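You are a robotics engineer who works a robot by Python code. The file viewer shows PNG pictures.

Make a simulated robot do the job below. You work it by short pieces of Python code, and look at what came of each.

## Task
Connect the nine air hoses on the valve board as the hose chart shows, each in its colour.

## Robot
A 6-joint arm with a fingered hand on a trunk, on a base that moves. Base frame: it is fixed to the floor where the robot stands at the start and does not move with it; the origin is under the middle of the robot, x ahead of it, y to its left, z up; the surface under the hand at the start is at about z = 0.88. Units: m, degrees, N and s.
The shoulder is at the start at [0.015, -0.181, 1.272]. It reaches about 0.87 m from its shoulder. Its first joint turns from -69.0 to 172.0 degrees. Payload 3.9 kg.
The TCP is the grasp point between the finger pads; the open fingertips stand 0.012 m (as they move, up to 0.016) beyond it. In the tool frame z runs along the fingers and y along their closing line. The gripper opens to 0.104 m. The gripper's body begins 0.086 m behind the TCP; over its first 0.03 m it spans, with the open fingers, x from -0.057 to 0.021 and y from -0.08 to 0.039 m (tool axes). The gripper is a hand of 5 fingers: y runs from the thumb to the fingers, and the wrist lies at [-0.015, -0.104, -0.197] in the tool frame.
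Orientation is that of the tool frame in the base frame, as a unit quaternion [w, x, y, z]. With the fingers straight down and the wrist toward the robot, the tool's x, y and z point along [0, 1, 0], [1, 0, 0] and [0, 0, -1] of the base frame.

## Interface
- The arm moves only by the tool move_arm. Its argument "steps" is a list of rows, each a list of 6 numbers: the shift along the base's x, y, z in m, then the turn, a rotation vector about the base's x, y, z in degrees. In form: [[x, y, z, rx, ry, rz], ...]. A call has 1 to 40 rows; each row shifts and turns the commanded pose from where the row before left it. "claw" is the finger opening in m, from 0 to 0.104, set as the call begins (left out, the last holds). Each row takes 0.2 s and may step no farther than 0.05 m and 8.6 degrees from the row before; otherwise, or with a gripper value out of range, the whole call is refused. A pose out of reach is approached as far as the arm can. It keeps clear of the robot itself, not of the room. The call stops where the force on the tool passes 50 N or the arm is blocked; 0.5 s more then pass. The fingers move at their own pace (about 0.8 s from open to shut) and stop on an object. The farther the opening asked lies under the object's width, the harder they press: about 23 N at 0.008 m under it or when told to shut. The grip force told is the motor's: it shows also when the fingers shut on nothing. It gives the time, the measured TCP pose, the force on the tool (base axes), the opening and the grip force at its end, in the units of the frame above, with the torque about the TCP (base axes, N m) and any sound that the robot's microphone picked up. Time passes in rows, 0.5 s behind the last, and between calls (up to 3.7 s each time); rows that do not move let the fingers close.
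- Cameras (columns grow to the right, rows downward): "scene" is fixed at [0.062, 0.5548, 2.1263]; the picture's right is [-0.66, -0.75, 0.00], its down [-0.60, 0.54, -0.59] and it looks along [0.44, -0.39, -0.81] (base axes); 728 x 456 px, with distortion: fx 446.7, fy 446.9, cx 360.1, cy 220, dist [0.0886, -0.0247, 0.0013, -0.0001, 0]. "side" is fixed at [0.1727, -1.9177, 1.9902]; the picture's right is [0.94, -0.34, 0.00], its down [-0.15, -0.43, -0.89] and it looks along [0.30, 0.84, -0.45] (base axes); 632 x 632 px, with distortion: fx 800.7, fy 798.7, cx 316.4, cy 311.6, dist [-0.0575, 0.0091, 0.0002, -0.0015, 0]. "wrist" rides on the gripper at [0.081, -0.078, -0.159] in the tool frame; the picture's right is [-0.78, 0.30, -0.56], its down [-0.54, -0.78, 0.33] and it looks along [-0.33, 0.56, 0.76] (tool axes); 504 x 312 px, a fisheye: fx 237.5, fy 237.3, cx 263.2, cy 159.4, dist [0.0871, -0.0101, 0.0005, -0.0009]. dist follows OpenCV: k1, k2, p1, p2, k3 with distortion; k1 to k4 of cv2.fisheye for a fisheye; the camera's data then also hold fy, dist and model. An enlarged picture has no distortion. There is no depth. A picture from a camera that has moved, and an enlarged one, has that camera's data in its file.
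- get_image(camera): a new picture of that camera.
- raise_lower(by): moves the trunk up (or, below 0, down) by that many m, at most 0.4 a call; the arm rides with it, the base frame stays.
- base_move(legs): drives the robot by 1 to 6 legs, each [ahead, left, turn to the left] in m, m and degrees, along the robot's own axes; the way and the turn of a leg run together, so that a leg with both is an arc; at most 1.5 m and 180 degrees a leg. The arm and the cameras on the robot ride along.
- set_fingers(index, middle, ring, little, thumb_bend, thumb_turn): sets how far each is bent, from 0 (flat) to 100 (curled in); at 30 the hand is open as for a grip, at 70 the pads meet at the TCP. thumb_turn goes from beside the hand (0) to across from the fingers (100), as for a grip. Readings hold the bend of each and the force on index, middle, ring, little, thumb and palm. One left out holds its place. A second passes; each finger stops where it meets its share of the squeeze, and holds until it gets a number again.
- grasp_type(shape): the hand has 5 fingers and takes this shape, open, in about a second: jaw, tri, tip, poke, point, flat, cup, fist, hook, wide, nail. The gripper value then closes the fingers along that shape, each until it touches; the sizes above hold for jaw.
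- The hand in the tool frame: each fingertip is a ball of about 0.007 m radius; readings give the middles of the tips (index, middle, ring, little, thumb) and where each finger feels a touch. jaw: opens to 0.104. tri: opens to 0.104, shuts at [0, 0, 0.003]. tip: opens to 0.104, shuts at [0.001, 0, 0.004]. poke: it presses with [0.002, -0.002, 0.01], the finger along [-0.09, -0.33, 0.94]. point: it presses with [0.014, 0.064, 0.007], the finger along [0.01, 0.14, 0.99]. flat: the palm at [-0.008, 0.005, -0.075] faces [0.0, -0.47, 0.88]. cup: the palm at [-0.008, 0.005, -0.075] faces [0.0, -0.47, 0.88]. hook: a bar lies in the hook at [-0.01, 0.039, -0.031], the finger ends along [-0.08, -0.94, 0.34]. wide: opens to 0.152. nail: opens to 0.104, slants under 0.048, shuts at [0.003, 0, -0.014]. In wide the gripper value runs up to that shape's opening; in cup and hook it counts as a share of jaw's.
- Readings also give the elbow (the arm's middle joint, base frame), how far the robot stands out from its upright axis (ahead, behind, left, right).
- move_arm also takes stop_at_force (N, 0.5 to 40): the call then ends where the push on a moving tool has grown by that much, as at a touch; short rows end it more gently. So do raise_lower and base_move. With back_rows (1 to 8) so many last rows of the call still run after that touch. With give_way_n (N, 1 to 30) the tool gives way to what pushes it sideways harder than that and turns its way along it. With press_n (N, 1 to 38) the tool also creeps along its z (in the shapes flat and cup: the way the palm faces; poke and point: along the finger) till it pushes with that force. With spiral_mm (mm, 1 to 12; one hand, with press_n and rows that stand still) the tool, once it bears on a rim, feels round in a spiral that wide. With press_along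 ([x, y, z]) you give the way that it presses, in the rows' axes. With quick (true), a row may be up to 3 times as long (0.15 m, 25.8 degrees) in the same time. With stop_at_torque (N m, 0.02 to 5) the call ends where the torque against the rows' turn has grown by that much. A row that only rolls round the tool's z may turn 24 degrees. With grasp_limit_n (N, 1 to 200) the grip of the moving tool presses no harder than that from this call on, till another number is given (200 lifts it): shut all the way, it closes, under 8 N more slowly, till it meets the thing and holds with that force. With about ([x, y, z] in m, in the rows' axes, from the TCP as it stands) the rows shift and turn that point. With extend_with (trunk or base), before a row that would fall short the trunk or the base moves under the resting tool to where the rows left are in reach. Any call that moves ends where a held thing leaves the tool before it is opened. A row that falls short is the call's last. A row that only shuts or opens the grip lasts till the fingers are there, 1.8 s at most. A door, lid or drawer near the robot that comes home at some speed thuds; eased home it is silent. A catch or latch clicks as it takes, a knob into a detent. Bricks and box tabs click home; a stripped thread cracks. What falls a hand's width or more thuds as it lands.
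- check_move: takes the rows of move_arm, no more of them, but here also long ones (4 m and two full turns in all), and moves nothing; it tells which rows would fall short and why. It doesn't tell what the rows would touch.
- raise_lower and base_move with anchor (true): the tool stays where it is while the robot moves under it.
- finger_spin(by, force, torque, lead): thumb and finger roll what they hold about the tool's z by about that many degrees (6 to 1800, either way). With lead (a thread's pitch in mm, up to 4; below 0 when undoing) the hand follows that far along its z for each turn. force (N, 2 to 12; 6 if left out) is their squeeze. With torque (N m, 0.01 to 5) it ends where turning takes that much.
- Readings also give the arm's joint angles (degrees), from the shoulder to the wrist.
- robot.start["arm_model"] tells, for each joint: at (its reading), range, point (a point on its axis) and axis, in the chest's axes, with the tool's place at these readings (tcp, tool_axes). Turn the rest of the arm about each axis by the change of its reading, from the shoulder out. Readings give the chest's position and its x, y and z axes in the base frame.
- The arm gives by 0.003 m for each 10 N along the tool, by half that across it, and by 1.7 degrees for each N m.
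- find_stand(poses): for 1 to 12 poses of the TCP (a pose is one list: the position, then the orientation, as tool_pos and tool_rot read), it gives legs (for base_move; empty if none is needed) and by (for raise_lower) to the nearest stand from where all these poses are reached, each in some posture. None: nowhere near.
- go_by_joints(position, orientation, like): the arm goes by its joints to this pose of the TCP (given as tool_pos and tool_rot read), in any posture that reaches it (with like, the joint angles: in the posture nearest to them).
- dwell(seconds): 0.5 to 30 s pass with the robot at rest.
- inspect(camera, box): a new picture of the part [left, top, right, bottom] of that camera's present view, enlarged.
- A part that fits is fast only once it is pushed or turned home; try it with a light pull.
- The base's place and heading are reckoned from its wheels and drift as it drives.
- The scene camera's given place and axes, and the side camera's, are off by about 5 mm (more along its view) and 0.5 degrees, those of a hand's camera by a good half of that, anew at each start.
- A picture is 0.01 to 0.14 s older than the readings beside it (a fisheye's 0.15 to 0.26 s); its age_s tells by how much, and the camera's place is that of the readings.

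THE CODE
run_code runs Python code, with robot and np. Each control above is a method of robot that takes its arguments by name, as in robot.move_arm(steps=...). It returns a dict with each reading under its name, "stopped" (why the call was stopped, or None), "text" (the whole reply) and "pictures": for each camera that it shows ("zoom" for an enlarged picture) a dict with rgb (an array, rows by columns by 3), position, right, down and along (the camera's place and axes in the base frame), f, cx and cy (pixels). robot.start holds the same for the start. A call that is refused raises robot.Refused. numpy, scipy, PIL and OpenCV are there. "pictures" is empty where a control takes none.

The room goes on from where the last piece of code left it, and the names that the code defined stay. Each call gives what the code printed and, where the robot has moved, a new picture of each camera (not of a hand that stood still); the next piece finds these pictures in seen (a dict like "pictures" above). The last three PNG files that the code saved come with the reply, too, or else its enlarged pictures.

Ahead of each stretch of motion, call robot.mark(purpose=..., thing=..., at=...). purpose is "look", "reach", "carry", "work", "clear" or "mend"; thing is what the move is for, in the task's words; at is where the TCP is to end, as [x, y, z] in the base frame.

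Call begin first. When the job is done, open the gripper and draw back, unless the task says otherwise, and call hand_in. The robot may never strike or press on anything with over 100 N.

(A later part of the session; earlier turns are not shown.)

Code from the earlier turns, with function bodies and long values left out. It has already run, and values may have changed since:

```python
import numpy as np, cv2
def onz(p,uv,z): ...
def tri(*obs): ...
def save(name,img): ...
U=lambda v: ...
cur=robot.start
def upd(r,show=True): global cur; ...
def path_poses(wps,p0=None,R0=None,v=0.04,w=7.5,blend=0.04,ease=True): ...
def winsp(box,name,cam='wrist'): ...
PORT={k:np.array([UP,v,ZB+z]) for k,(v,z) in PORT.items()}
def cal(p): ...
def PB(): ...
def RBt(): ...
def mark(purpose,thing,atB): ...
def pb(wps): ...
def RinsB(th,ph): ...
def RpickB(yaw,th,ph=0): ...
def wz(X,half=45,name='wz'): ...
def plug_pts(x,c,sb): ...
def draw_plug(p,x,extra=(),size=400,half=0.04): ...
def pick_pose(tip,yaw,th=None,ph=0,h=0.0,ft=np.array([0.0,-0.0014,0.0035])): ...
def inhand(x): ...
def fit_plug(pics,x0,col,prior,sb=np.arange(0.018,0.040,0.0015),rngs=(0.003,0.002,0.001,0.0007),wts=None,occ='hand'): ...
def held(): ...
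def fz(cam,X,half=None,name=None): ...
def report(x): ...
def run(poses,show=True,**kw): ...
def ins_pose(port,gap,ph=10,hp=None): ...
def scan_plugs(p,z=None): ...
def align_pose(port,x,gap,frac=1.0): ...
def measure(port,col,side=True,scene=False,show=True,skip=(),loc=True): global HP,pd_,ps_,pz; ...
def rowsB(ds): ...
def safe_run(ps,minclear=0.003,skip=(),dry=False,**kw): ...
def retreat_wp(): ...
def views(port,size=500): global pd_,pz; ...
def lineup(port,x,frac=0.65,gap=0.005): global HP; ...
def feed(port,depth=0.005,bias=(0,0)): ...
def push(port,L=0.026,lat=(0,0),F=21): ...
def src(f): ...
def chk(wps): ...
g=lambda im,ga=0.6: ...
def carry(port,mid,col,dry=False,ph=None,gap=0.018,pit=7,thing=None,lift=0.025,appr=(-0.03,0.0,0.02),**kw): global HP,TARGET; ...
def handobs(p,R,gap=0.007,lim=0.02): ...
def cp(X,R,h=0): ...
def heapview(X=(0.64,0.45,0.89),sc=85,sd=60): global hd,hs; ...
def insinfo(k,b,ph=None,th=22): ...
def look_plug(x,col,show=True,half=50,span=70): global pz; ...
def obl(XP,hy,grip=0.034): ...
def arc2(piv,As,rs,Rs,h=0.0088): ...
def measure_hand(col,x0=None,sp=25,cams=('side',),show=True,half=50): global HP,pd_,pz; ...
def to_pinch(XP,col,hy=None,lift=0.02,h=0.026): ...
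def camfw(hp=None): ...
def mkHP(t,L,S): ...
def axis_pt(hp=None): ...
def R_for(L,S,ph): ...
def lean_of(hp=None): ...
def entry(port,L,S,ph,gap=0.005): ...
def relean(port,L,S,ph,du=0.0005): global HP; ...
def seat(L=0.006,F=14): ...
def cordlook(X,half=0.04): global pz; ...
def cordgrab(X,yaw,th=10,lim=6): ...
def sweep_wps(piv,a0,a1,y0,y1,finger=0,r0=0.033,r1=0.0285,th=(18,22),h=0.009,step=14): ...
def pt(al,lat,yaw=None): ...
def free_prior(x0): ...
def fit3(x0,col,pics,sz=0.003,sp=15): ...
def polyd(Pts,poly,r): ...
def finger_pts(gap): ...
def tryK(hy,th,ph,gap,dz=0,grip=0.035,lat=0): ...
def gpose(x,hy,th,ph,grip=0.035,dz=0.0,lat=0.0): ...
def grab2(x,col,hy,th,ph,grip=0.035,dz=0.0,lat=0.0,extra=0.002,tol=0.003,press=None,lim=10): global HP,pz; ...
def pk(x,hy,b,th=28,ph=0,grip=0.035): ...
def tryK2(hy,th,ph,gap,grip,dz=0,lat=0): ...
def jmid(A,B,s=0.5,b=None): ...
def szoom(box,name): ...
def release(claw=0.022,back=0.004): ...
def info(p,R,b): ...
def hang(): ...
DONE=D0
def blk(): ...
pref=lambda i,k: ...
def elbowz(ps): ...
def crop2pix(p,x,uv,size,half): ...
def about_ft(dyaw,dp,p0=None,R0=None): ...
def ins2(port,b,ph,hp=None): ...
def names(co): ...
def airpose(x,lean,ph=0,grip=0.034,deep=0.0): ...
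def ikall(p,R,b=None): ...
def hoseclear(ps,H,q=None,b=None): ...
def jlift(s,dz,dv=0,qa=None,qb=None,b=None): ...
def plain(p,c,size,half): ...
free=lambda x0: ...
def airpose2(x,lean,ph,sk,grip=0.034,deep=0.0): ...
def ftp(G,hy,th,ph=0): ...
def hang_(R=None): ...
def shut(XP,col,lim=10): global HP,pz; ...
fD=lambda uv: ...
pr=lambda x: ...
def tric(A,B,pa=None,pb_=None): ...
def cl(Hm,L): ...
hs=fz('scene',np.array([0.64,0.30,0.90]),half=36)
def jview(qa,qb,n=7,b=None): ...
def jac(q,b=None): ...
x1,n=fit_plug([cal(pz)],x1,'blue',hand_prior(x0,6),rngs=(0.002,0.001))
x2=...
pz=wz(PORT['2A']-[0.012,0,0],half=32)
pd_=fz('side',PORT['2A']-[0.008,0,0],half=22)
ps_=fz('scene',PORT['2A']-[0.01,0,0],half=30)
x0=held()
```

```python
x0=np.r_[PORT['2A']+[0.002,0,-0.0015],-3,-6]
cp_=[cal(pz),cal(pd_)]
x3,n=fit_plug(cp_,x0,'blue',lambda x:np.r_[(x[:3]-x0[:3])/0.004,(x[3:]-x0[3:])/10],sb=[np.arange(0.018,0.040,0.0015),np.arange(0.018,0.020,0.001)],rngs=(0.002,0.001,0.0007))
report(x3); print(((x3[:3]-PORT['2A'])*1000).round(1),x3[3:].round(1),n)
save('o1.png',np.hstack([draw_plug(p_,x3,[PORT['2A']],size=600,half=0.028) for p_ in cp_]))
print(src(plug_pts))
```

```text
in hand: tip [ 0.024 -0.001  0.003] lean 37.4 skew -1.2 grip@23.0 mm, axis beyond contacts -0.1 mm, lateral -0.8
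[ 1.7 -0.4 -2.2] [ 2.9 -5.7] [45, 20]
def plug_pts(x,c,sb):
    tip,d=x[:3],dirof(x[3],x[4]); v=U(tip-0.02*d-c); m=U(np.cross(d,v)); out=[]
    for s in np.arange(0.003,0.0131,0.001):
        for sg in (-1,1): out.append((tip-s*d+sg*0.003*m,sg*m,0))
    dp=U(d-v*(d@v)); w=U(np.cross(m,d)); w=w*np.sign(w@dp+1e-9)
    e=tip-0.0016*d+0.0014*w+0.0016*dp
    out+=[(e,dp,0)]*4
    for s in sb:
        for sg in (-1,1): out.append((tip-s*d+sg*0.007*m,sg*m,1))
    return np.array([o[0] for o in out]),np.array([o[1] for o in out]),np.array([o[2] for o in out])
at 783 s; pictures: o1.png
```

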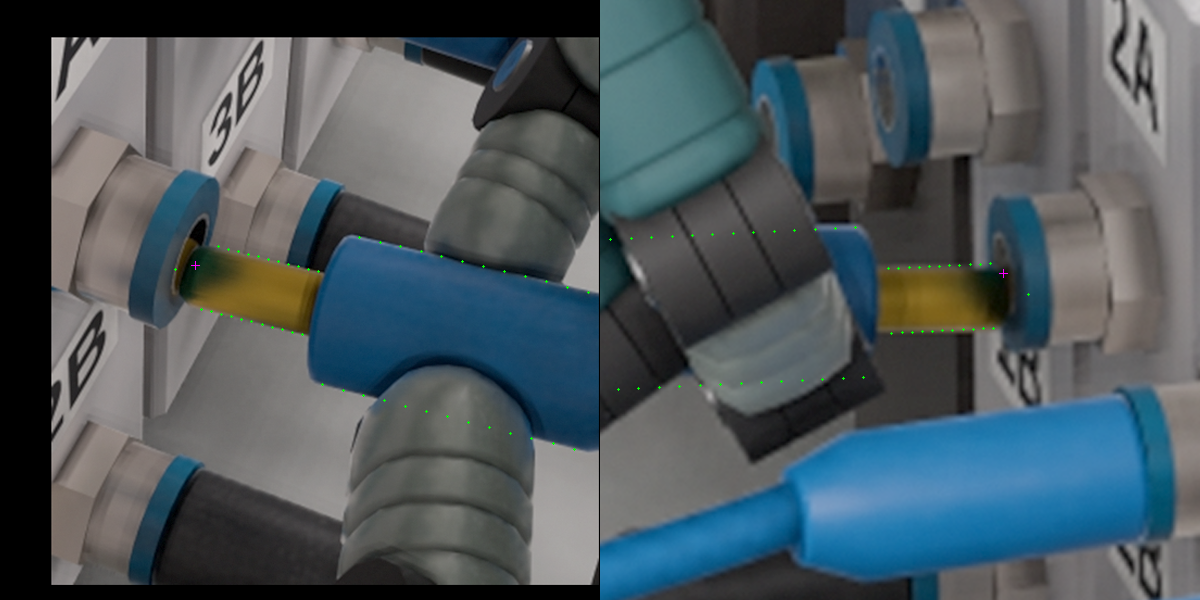

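```python
HP=inhand(x3)
upd(robot.move_arm(steps=rowsB([[-0.0035,0,0.0008],[0,0.0003,0.0016],[0,0,0]]),claw=0.0,grasp_limit_n=14))
pz=wz(PORT['2A']-[0.012,0,0],half=32); pd_=fz('side',PORT['2A']-[0.008,0,0])
x0=held(); cp_=[cal(pz),cal(pd_)]
x4,n=fit_plug(cp_,x0,'blue',lambda x:np.r_[(x[:3]-x0[:3])/0.004,(x[3:]-x0[3:])/10],sb=[np.arange(0.018,0.040,0.0015),np.arange(0.018,0.020,0.001)],rngs=(0.002,0.001,0.0007))
report(x4); print(((x4[:3]-PORT['2A'])*1000).round(1),x4[3:].round(1),n,cur['finger forces'])
save('o1.png',np.hstack([draw_plug(p_,x4,[PORT['2A']],size=600,half=0.028) for p_ in cp_]))
```

```text
t 784.8 p [0.8254, 0.1341, 0.9786] F [0.1, -0.2, -0.7] T [0.03, -0.03, -0.02] gap 0.0052 grip 6.6 q [34.7, 10.4, 0.0, 55.6, -47.0, -84.8, 124.7] | stop: None ['touch: [[0.0046, 0.0053, -0.0143], -, -, -, [0.0046, -0.0089, -0.0136]]', "joints allow a turn about the tool's z of: [60.0, -280.0]"]
in hand: tip [ 0.025 -0.001  0.005] lean 30.9 skew -2.0 grip@27.2 mm, axis beyond contacts 5.8 mm, lateral 2.0
[ 1.  -1.7 -0.9] [4.8 0.5] [36, 0] [5.4, 0.1, 0.0, 0.1, 5.8, 0.1]
at 785 s; pictures: scene, wrist, side, o1.png
```

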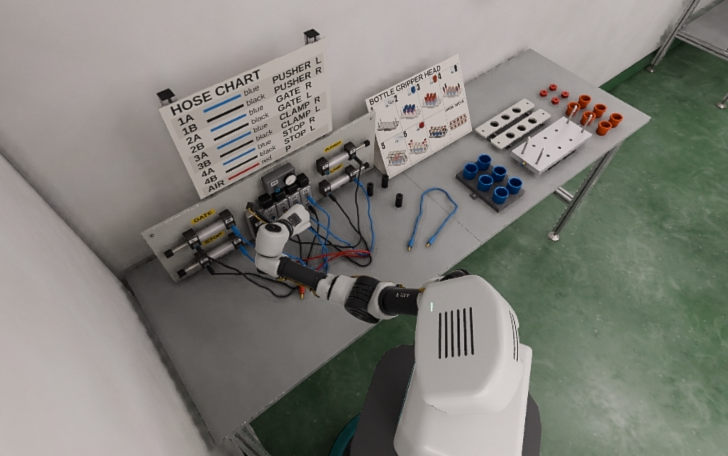

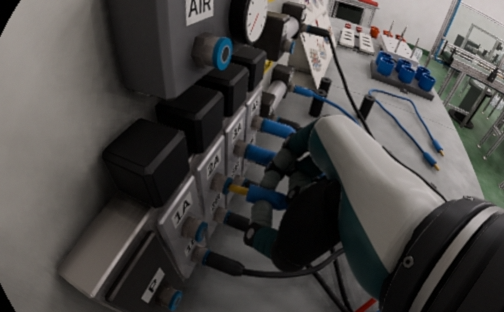

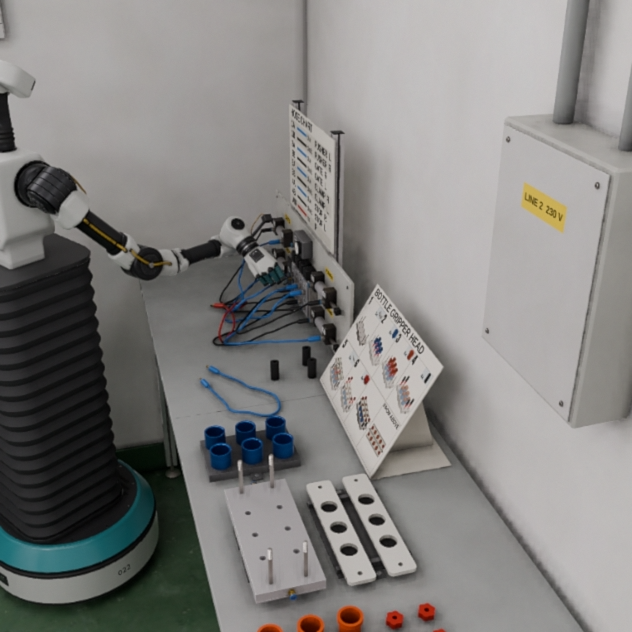

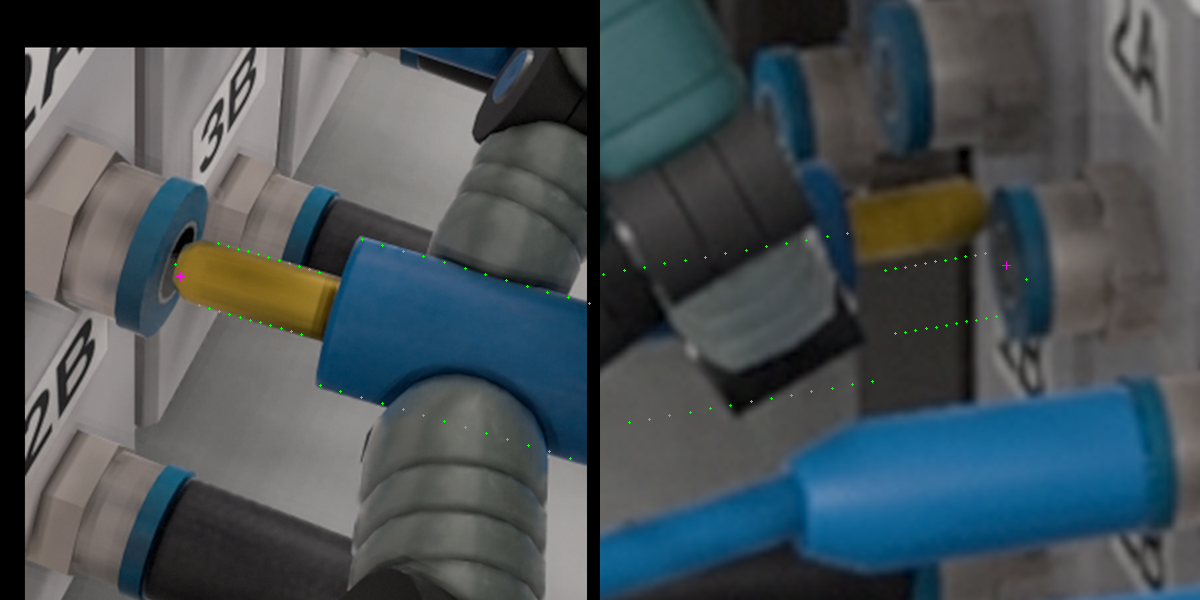

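```python
x0=x4.copy(); v_=U(x0[:3]-cp_[0]['position'])
best=None
for s in (-0.004,-0.006,-0.008):
    xs=x0.copy(); xs[:3]+=s*v_
    x5,n=fit_plug(cp_,xs,'blue',lambda x:np.r_[(x[:3]-xs[:3])/0.004,(x[3:]-xs[3:])/10],sb=[np.arange(0.018,0.040,0.0015),np.arange(0.018,0.020,0.001)],rngs=(0.002,0.001,0.0007))
    print(((x5[:3]-PORT['2A'])*1000).round(1),x5[3:].round(1),n)
    if best is None or sum(n)>best[0]: best=(sum(n),x5)
x5=best[1]; report(x5)
save('o1.png',np.hstack([draw_plug(p_,x5,[PORT['2A']],size=600,half=0.028) for p_ in cp_]))
```

```text
[ 0.6 -0.5  0.8] [7.5 4.3] [36, 0]
[-0.8  2.5  5.2] [5.7 2.5] [44, 20]
[-0.8  2.5  5.3] [5.8 2.6] [44, 20]
in hand: tip [ 0.027 -0.004 -0.002] lean 28.8 skew -2.5 grip@25.8 mm, axis beyond contacts -0.0 mm, lateral -0.9
at 785 s; pictures: o1.png
```

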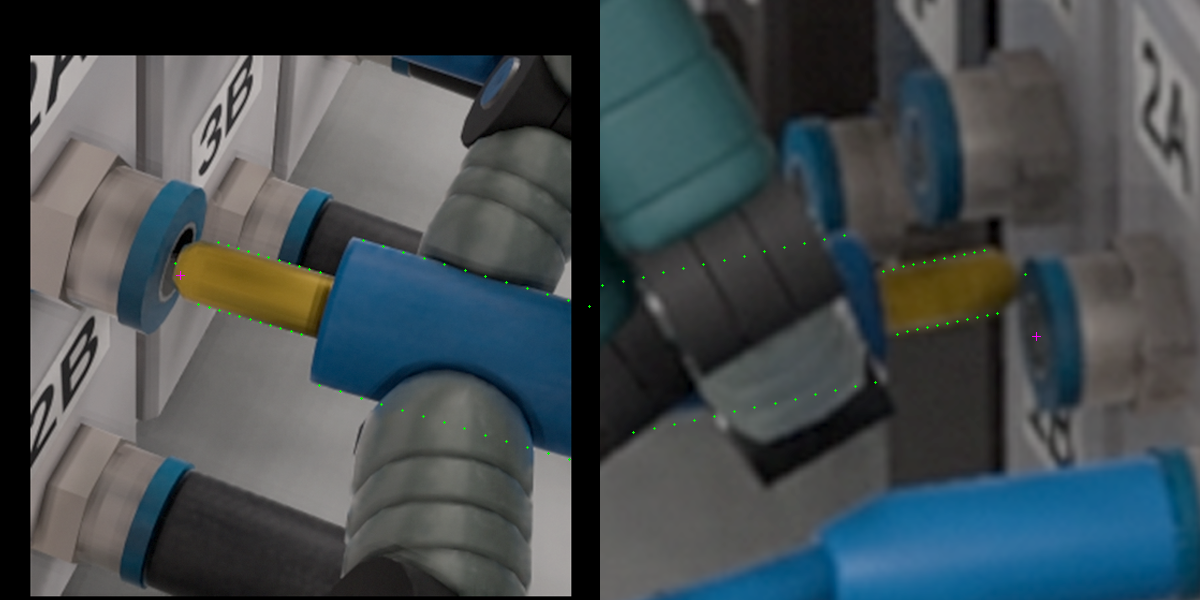

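```python
def refit(port,x0,col,shifts=(0,-0.004,0.004),sb2=np.arange(0.018,0.020,0.001),half=32):
    global pz,pd_,cp_
    pz=wz(PORT[port]-[0.012,0,0],half=half); pd_=fz('side',PORT[port]-[0.008,0,0]); cp_=[cal(pz),cal(pd_)]
    v_=U(x0[:3]-cp_[0]['position']); best=None
    for s in shifts:
        xs=x0.copy(); xs[:3]+=s*v_
        x5,n=fit_plug(cp_,xs,col,lambda x:np.r_[(x[:3]-xs[:3])/0.004,(x[3:]-xs[3:])/10],sb=[np.arange(0.018,0.040,0.0015),sb2],rngs=(0.002,0.001,0.0007))
        if best is None or sum(n)>best[0]: best=(sum(n),x5,n)
    x5=best[1]; report(x5); print('tip-port',((x5[:3]-PORT[port])*1000).round(1),x5[3:].round(1),best[2],cur['finger forces'])
    save('o1.png',np.hstack([draw_plug(p_,x5,[PORT[port]],size=600,half=0.028) for p_ in cp_])); return x5
HP=inhand(x5); p_,R_=align_pose('2A',x5,0.0015,0.6)
print(((p_-PB())*1000).round(1))
run(path_poses(pb([(p_,R_)]),v=0.004,w=2,ease=False)+[(p_,R_)])
x6=refit('2A',held(),'blue')
```

```text
[-1.5 -1.1 -4.7]
Traceback (most recent call last):
  File "code479", line 13, in <module>
    run(path_poses(pb([(p_,R_)]),v=0.004,w=2,ease=False)+[(p_,R_)])
    ~~~^^^^^^^^^^^^^^^^^^^^^^^^^^^^^^^^^^^^^^^^^^^^^^^^^^^^^^^^^^^^
  File "code57", line 28, in run
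    r=upd(robot.move_arm(steps=rows[:40],**kw),show); rows=rows[40:]
          ~~~~~~~~~~~~~~^^^^^^^^^^^^^^^^^^^^^^
Refused: row 3 steps farther than a row can; nothing moved
at 785 s; pictures: scene, wrist, side
```

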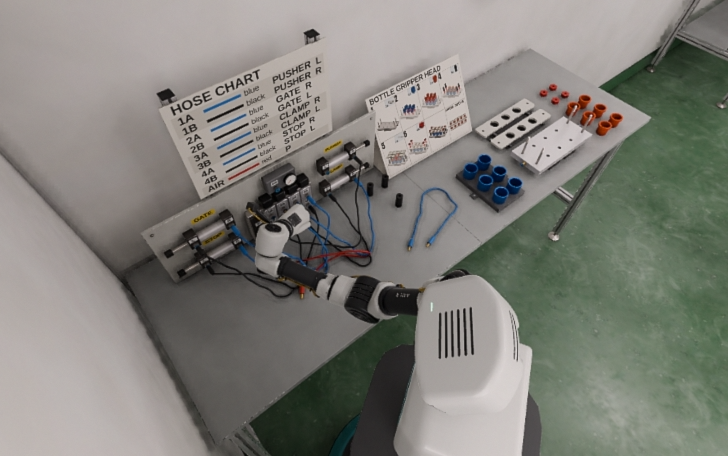

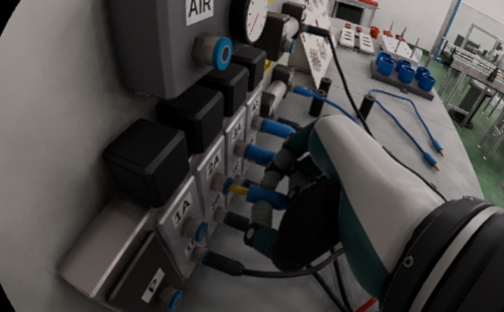

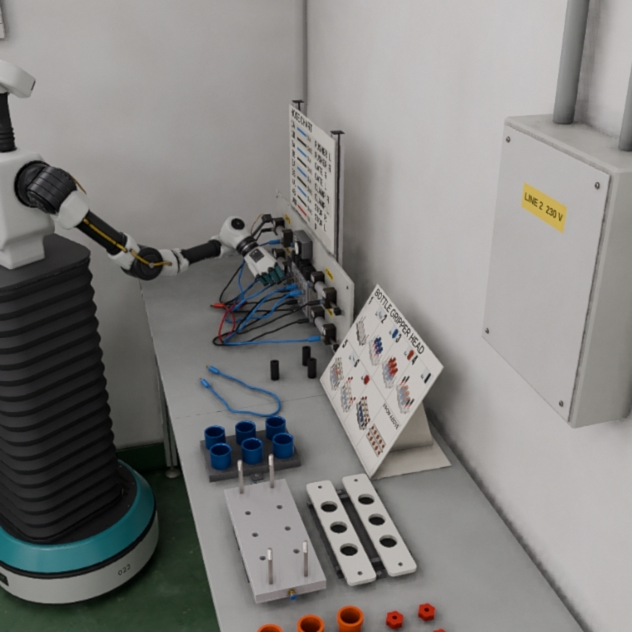

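```python
ps=path_poses(pb([(p_,R_)]),v=0.004,w=2,ease=False); run(ps+ps[-1:])
x6=refit('2A',held(),'blue')
```

```text
t 785.5 p [0.8239, 0.1331, 0.9738] F [-0.4, 0.8, 0.3] T [0.02, 0.03, 0.02] gap 0.0052 grip 6.6 q [37.1, 9.9, 0.0, 51.1, -47.3, -87.0, 127.3] | stop: None ['touch: [[0.0043, 0.0048, -0.0143], -, -, -, [0.0039, -0.0077, -0.0142]]', "joints allow a turn about the tool's z of: [50.0, -280.0]"]
in hand: tip [ 0.026 -0.004 -0.002] lean 29.7 skew -1.8 grip@25.4 mm, axis beyond contacts -0.6 mm, lateral -1.3
tip-port [-2.5 -0.2  0.2] [1.3 0.5] [40, 22] [5.4, 0.1, 0.1, 0.0, 5.8, 0.1]
at 786 s; pictures: scene, wrist, side, o1.png
```

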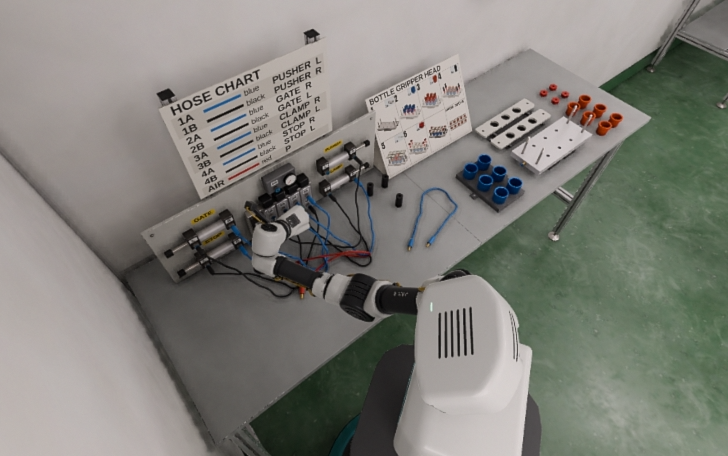

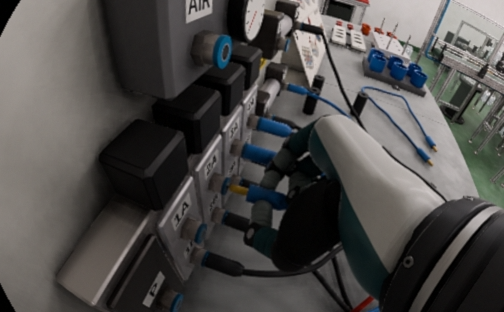

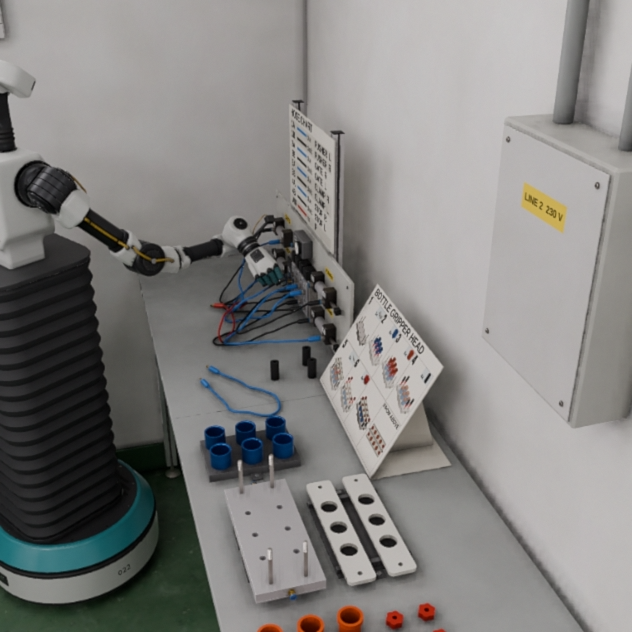

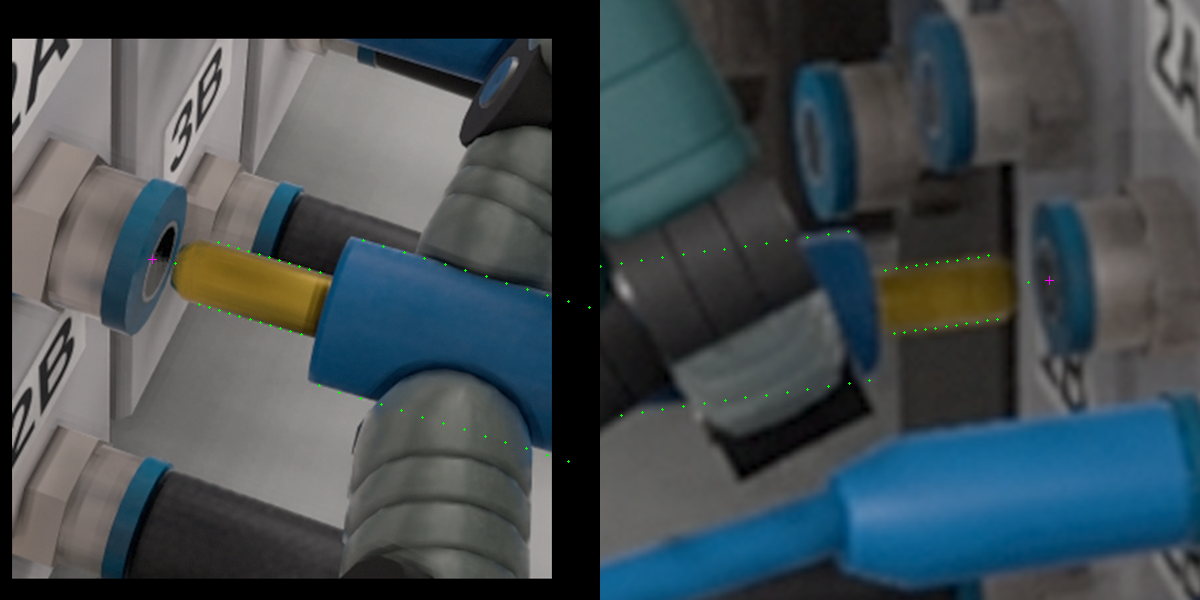

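```python
HP=inhand(x6)
feed('2A',depth=0.0055); views('2A')
```

```text
t 786.4 p [0.8301, 0.1324, 0.9745] F [-1.0, 0.3, -0.6] T [-0.01, -0.02, -0.03] gap 0.0054 grip 6.4 q [38.7, 10.1, 0.0, 48.3, -47.4, -85.9, 128.0] | stop: None ['touch: [[0.0035, 0.0048, -0.0134], -, -, -, [0.0041, -0.0078, -0.0137]]', "joints allow a turn about the tool's z of: [50.0, -260.0]"]
  fed [ 3.8 -0.4  0.9] F [-1.   0.2 -0.6] [5.5, 0.1, 0.1, 0.0, 5.6, 0.0]
at 786 s; pictures: scene, wrist, side, o1.png
```

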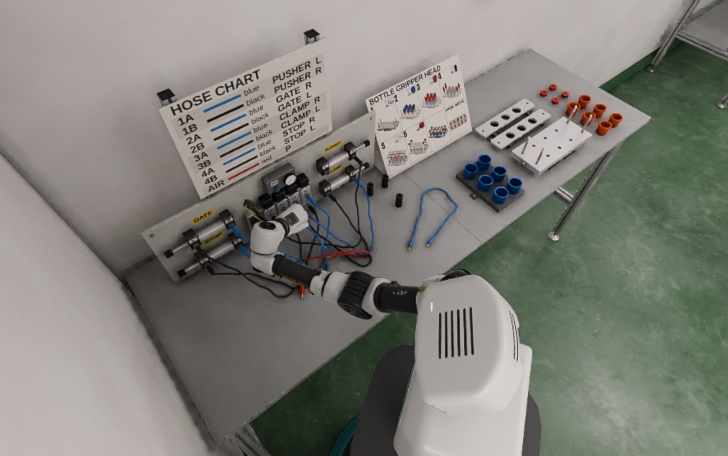

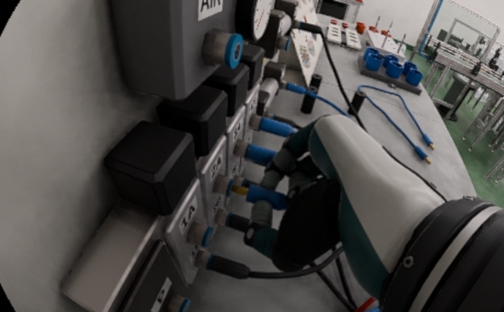

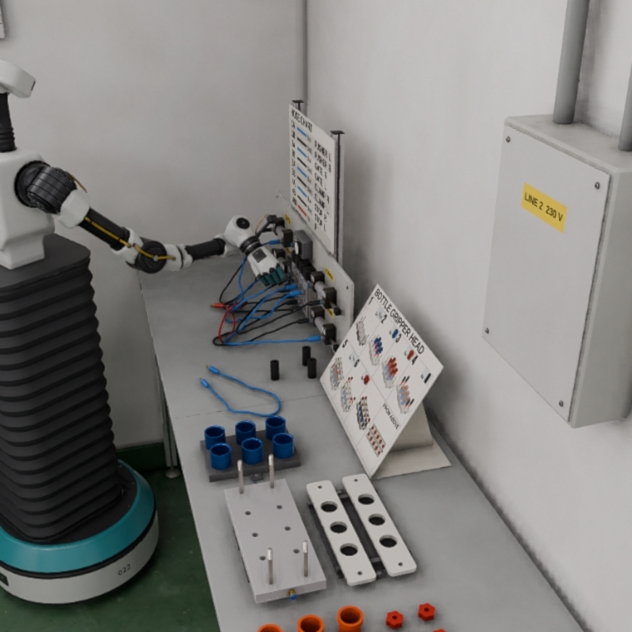

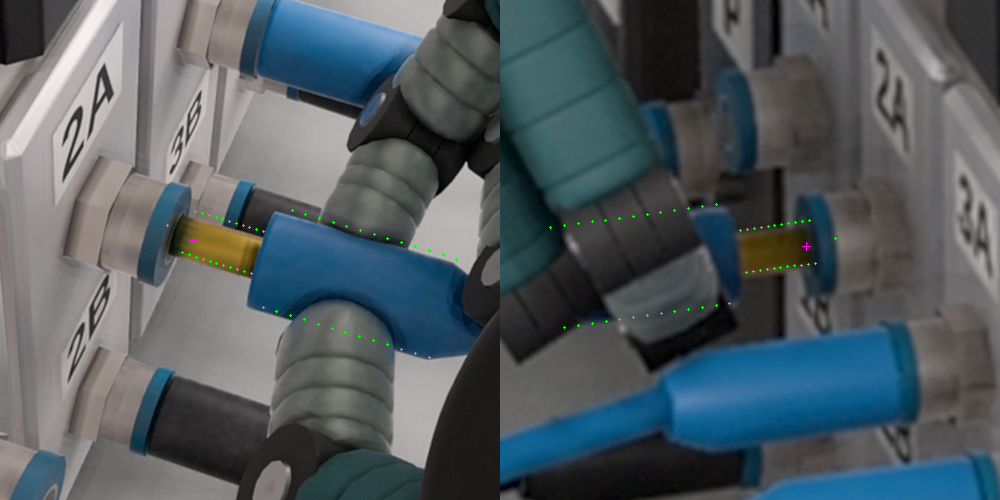

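```python
print(handobs(PB()+[0.012,0,0],RBt()),handobs(PB()+[0.018,0,0],RBt()))
print(push('2A',0.021,lat=(0.0003,-0.0007),F=25)); print([l for l in cur['text'].split('\n') if 'touch' in l or 'sound' in l]); views('2A')
```

```text
{'valve': (20, 15), 'ports': (7, 15), 'plugs': (6, 20)} {'valve': (14, 15), 'ports': (2, 15), 'plugs': (5, 20)}
t 788.4 p [0.8441, 0.1318, 0.9728] F [-17.9, 1.2, -0.2] T [-0.01, -0.21, -0.03] gap 0.0052 grip 21.8 q [43.4, 10.5, 0.0, 39.1, -48.0, -82.5, 130.7] | stop: None ['touch: [[0.0042, 0.0051, -0.0134], -, -, -, [0.0012, -0.0073, -0.0151]]', "joints allow a turn about the tool's z of: [30.0, -230.0]", 'heard: snap']
  pushed [14.   0.6 -1.7] F [-17.9  -0.3  -0.2] [21.5, 0.0, 0.0, 0.0, 22.1, 0.0]
True
['touch: [[0.0042, 0.0051, -0.0134], -, -, -, [0.0012, -0.0073, -0.0151]]']
at 788 s; pictures: scene, wrist, side, o1.png
```

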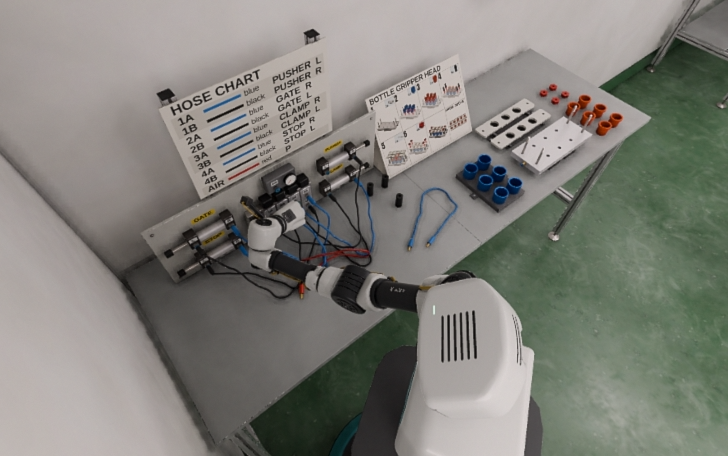

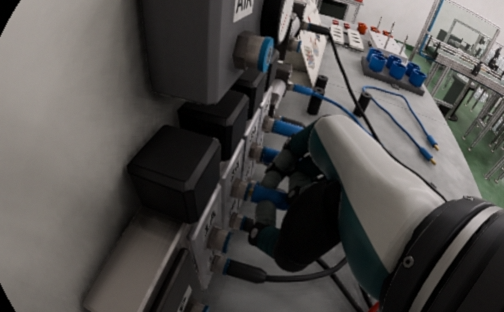

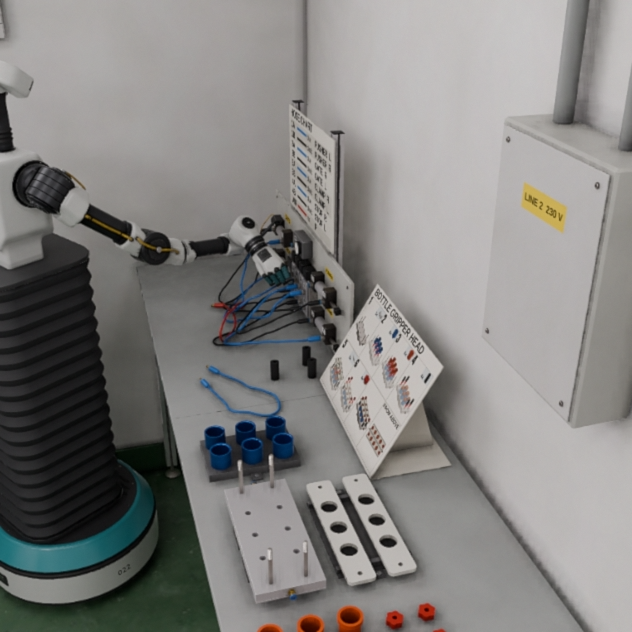

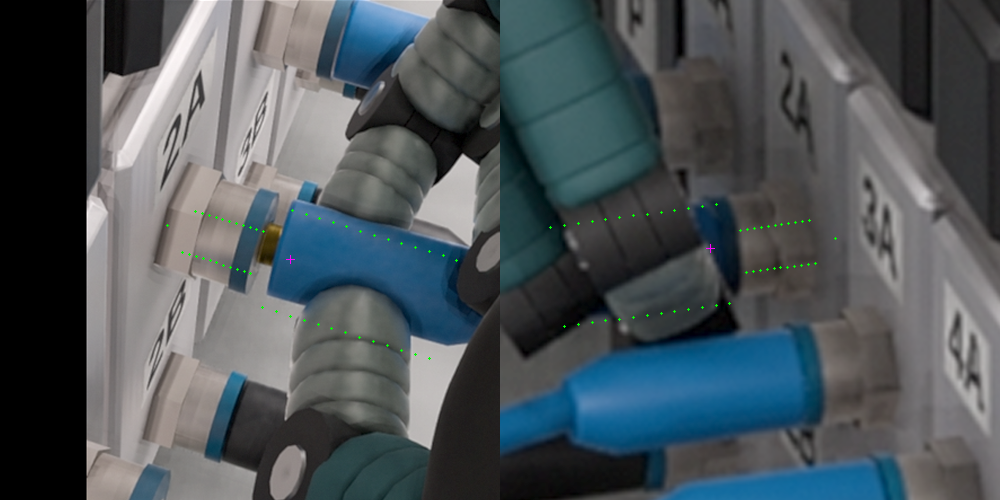

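```python
DONE.add('2A'); TARGET=None; release(0.02,back=0.007)
safe_run(path_poses(pb(retreat_wp()),v=0.015,w=6),skip=('plugs',))
pd_=fz('side',PORT['2A']-[0.01,0,0]); save('c.png',g(pd_['rgb'],0.7))
heapview([0.62,0.27,0.9])
```

```text
t 789.2 p [0.8465, 0.1322, 0.9726] F [-0.2, 2.3, 1.8] T [-0.03, 0.03, -0.02] gap 0.0216 grip 0.0 q [42.3, 10.5, 0.0, 41.9, -47.8, -83.3, 129.7] | stop: None ['touch: [[-0.0009, 0.0383, -0.0129], [-0.0117, 0.0024, -0.0278], -, -, -]', "joints allow a turn about the tool's z of: [30.0, -230.0]"]
  sim 5 rows ok True margin 22 maxstep 5 q [ 36.   9.   0.  63. -47. -93. 121.] {'board': (0.042, 0, 28), 'chart': (0.042, 0, 28), 'valve': (0.019, 0, 18), 'reg': (0.036, 0, 5), 'ports': (0.006, 0, 15)}
    (0.83,0.21,0.99) (0.80,0.21,1.01)
t 790.6 p [0.8049, 0.1413, 1.0125] F [0.5, -0.6, 0.5] T [-0.03, 0.0, -0.01] gap 0.0197 grip 0.2 q [35.0, 9.0, 0.0, 62.6, -47.9, -93.8, 120.9] | stop: None ["joints allow a turn about the tool's z of: [60.0, -280.0]"]
at 791 s; pictures: scene, wrist, side, c.png, a.png, b.png
```

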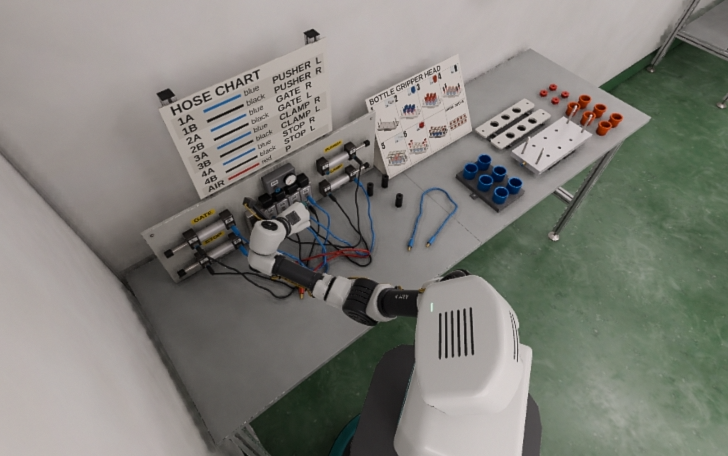

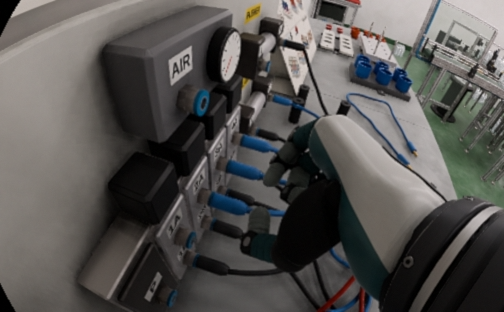

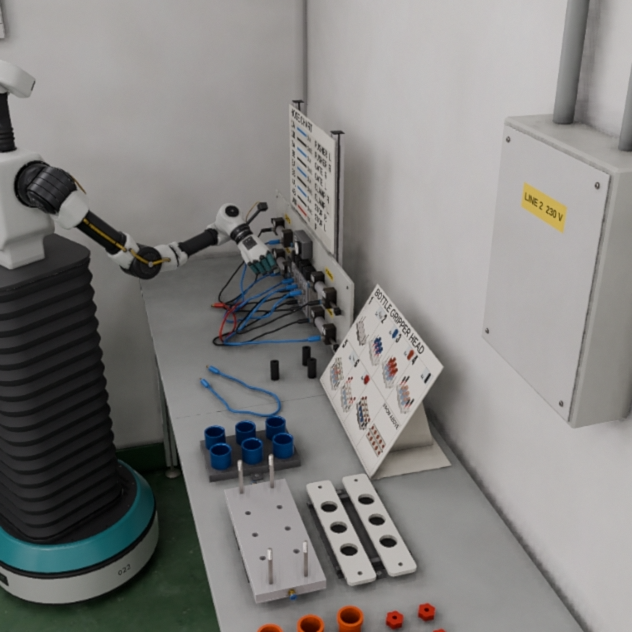

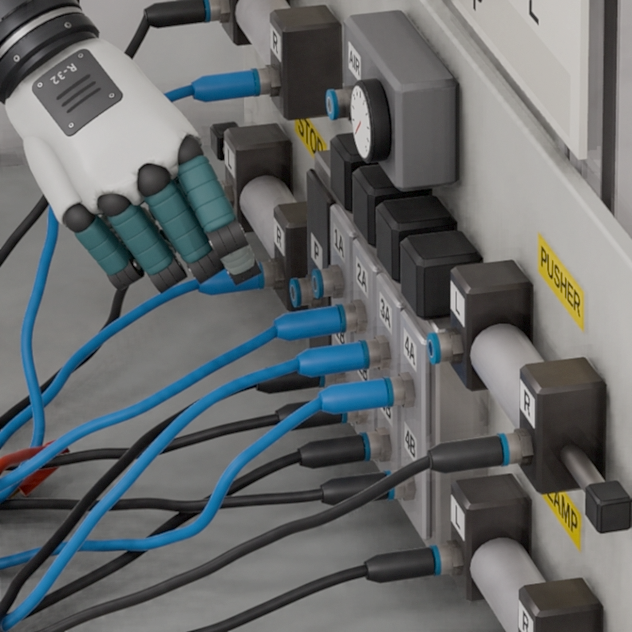

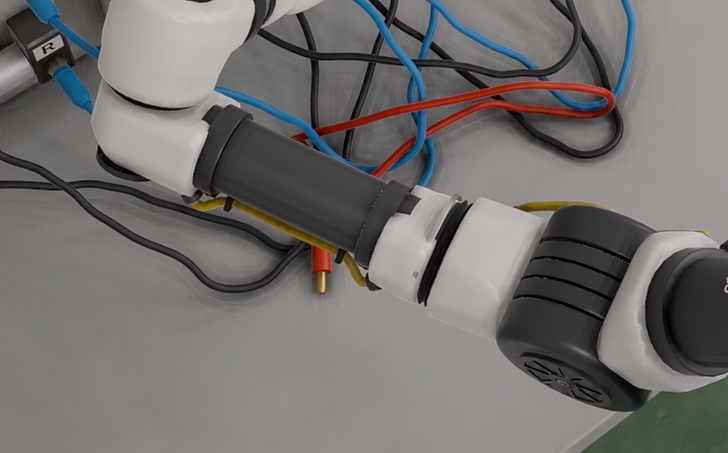

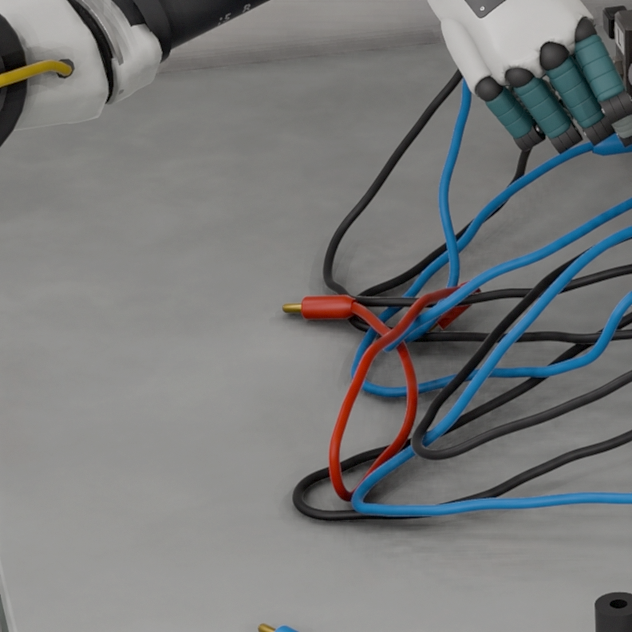

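```python
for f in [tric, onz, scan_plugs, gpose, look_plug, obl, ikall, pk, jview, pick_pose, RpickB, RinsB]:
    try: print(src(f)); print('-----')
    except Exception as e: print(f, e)
print(scan_plugs(cal(hs)))
cs=cal(fz('scene',np.array([0.62,0.30,0.9]),half=40)); cd=cal(fz('side',np.array([0.63,0.28,0.9]),half=35))
save('a.png',g(cs['rgb'],0.7)); save('b.png',g(cd['rgb'],0.7))
```

```text
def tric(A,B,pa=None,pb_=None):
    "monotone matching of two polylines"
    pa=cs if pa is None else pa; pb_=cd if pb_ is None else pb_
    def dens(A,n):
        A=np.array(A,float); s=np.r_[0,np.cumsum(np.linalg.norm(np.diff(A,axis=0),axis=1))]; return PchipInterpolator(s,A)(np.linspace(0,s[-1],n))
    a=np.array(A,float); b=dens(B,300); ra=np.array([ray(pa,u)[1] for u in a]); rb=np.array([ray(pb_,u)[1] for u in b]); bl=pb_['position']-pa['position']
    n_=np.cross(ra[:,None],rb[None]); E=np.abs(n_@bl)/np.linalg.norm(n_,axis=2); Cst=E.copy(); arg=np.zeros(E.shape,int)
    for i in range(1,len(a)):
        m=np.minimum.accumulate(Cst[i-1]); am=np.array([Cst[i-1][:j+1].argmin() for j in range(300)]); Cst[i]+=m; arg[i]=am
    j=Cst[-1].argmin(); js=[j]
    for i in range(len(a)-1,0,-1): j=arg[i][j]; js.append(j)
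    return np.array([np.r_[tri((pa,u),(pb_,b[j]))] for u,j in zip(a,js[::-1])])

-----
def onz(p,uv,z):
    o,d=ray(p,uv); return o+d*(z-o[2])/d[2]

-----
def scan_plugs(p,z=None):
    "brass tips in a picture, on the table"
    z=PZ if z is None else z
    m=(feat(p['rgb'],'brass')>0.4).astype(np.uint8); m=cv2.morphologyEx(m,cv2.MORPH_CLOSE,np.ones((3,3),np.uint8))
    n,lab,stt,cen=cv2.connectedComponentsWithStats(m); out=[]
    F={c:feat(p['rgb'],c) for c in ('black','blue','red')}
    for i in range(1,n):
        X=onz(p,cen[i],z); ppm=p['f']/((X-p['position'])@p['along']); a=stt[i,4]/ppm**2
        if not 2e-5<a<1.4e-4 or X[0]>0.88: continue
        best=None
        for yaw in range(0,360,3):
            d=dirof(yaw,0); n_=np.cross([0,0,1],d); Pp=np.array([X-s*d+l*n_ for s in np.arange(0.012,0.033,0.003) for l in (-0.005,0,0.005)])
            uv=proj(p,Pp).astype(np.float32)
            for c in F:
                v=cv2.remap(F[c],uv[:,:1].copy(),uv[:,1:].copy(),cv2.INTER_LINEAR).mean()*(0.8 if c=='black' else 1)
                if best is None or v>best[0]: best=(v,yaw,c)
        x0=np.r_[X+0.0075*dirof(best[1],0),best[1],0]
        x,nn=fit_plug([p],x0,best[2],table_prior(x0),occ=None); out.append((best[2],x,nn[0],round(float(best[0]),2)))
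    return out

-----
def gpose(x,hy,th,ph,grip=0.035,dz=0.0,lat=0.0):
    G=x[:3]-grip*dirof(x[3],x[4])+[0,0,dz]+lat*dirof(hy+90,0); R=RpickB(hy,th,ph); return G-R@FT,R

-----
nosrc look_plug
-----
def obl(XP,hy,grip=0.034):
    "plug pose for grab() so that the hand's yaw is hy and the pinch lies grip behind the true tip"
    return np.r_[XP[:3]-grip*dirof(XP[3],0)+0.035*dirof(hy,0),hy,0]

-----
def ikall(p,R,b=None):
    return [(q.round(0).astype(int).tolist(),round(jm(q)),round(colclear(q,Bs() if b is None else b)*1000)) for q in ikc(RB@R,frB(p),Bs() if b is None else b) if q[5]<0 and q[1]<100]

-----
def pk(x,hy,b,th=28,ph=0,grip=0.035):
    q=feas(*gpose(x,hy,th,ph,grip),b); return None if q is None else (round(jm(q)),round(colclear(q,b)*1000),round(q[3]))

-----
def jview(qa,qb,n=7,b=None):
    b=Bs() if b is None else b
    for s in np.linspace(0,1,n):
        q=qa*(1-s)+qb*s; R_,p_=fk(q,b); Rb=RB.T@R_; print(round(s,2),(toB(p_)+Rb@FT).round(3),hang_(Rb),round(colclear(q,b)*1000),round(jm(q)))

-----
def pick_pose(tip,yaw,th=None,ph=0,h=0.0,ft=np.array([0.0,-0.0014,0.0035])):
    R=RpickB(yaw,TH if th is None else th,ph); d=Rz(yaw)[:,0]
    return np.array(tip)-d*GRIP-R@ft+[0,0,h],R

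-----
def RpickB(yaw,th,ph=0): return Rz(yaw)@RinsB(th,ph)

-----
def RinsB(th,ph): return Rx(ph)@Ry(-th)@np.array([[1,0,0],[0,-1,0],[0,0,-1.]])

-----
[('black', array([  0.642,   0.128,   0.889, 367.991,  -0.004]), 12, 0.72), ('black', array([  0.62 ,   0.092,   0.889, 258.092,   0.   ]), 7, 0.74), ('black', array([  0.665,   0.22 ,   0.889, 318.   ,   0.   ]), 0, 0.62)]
at 791 s; pictures: a.png, b.png
```

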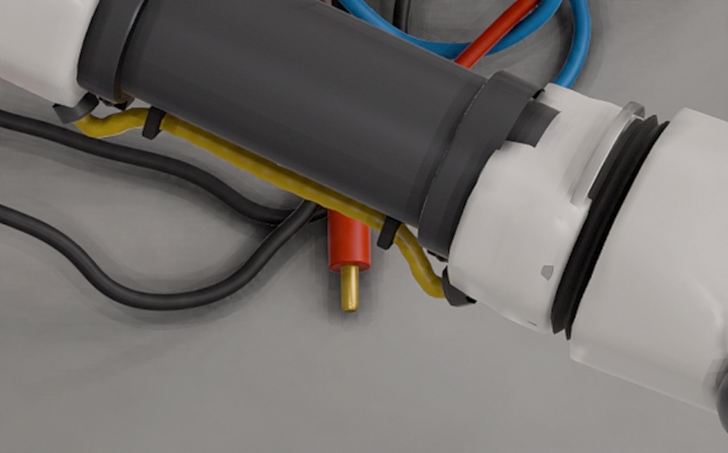

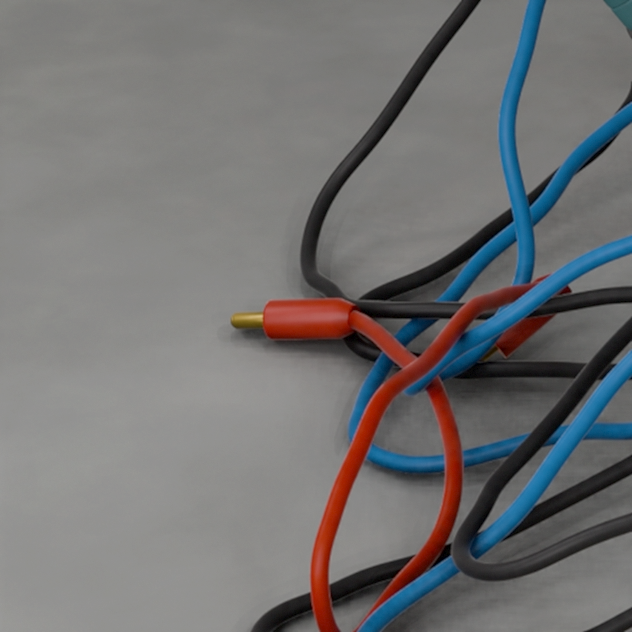

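```python
Xt,e=tri((cs,(349,311)),(cd,(231,320))); Xf,e2=tri((cs,(349,264)),(cd,(267,319))); print(Xt,e,Xf,e2)
x0=np.r_[Xt,150,0]
xRa,n=fit_plug([cs,cd],x0,'red',lambda x:np.r_[(x[:3]-x0[:3])/0.004,(x[3:]-x0[3:])/15],sb=[np.arange(0.018,0.026,0.001),np.arange(0.018,0.040,0.0015)],occ=None); print(xRa,n)
save('o1.png',np.hstack([draw_plug(p_,xRa,size=500,half=0.05) for p_ in (cs,cd)]))
w1=winsp([250,200,420,312],'w1'); save('a.png',g(w1['rgb'],0.7))
s2=fz('scene',np.array([0.65,0.2,0.91]),half=40); save('b.png',g(s2['rgb'],0.7))
```

```text
[0.605 0.319 0.886] 1.083407123381916e-05 [0.617 0.31  0.89 ] 0.0007883316194347002
[  0.605   0.319   0.886 145.196 -10.175] [42, 54]
at 791 s; pictures: o1.png, a.png, b.png
```

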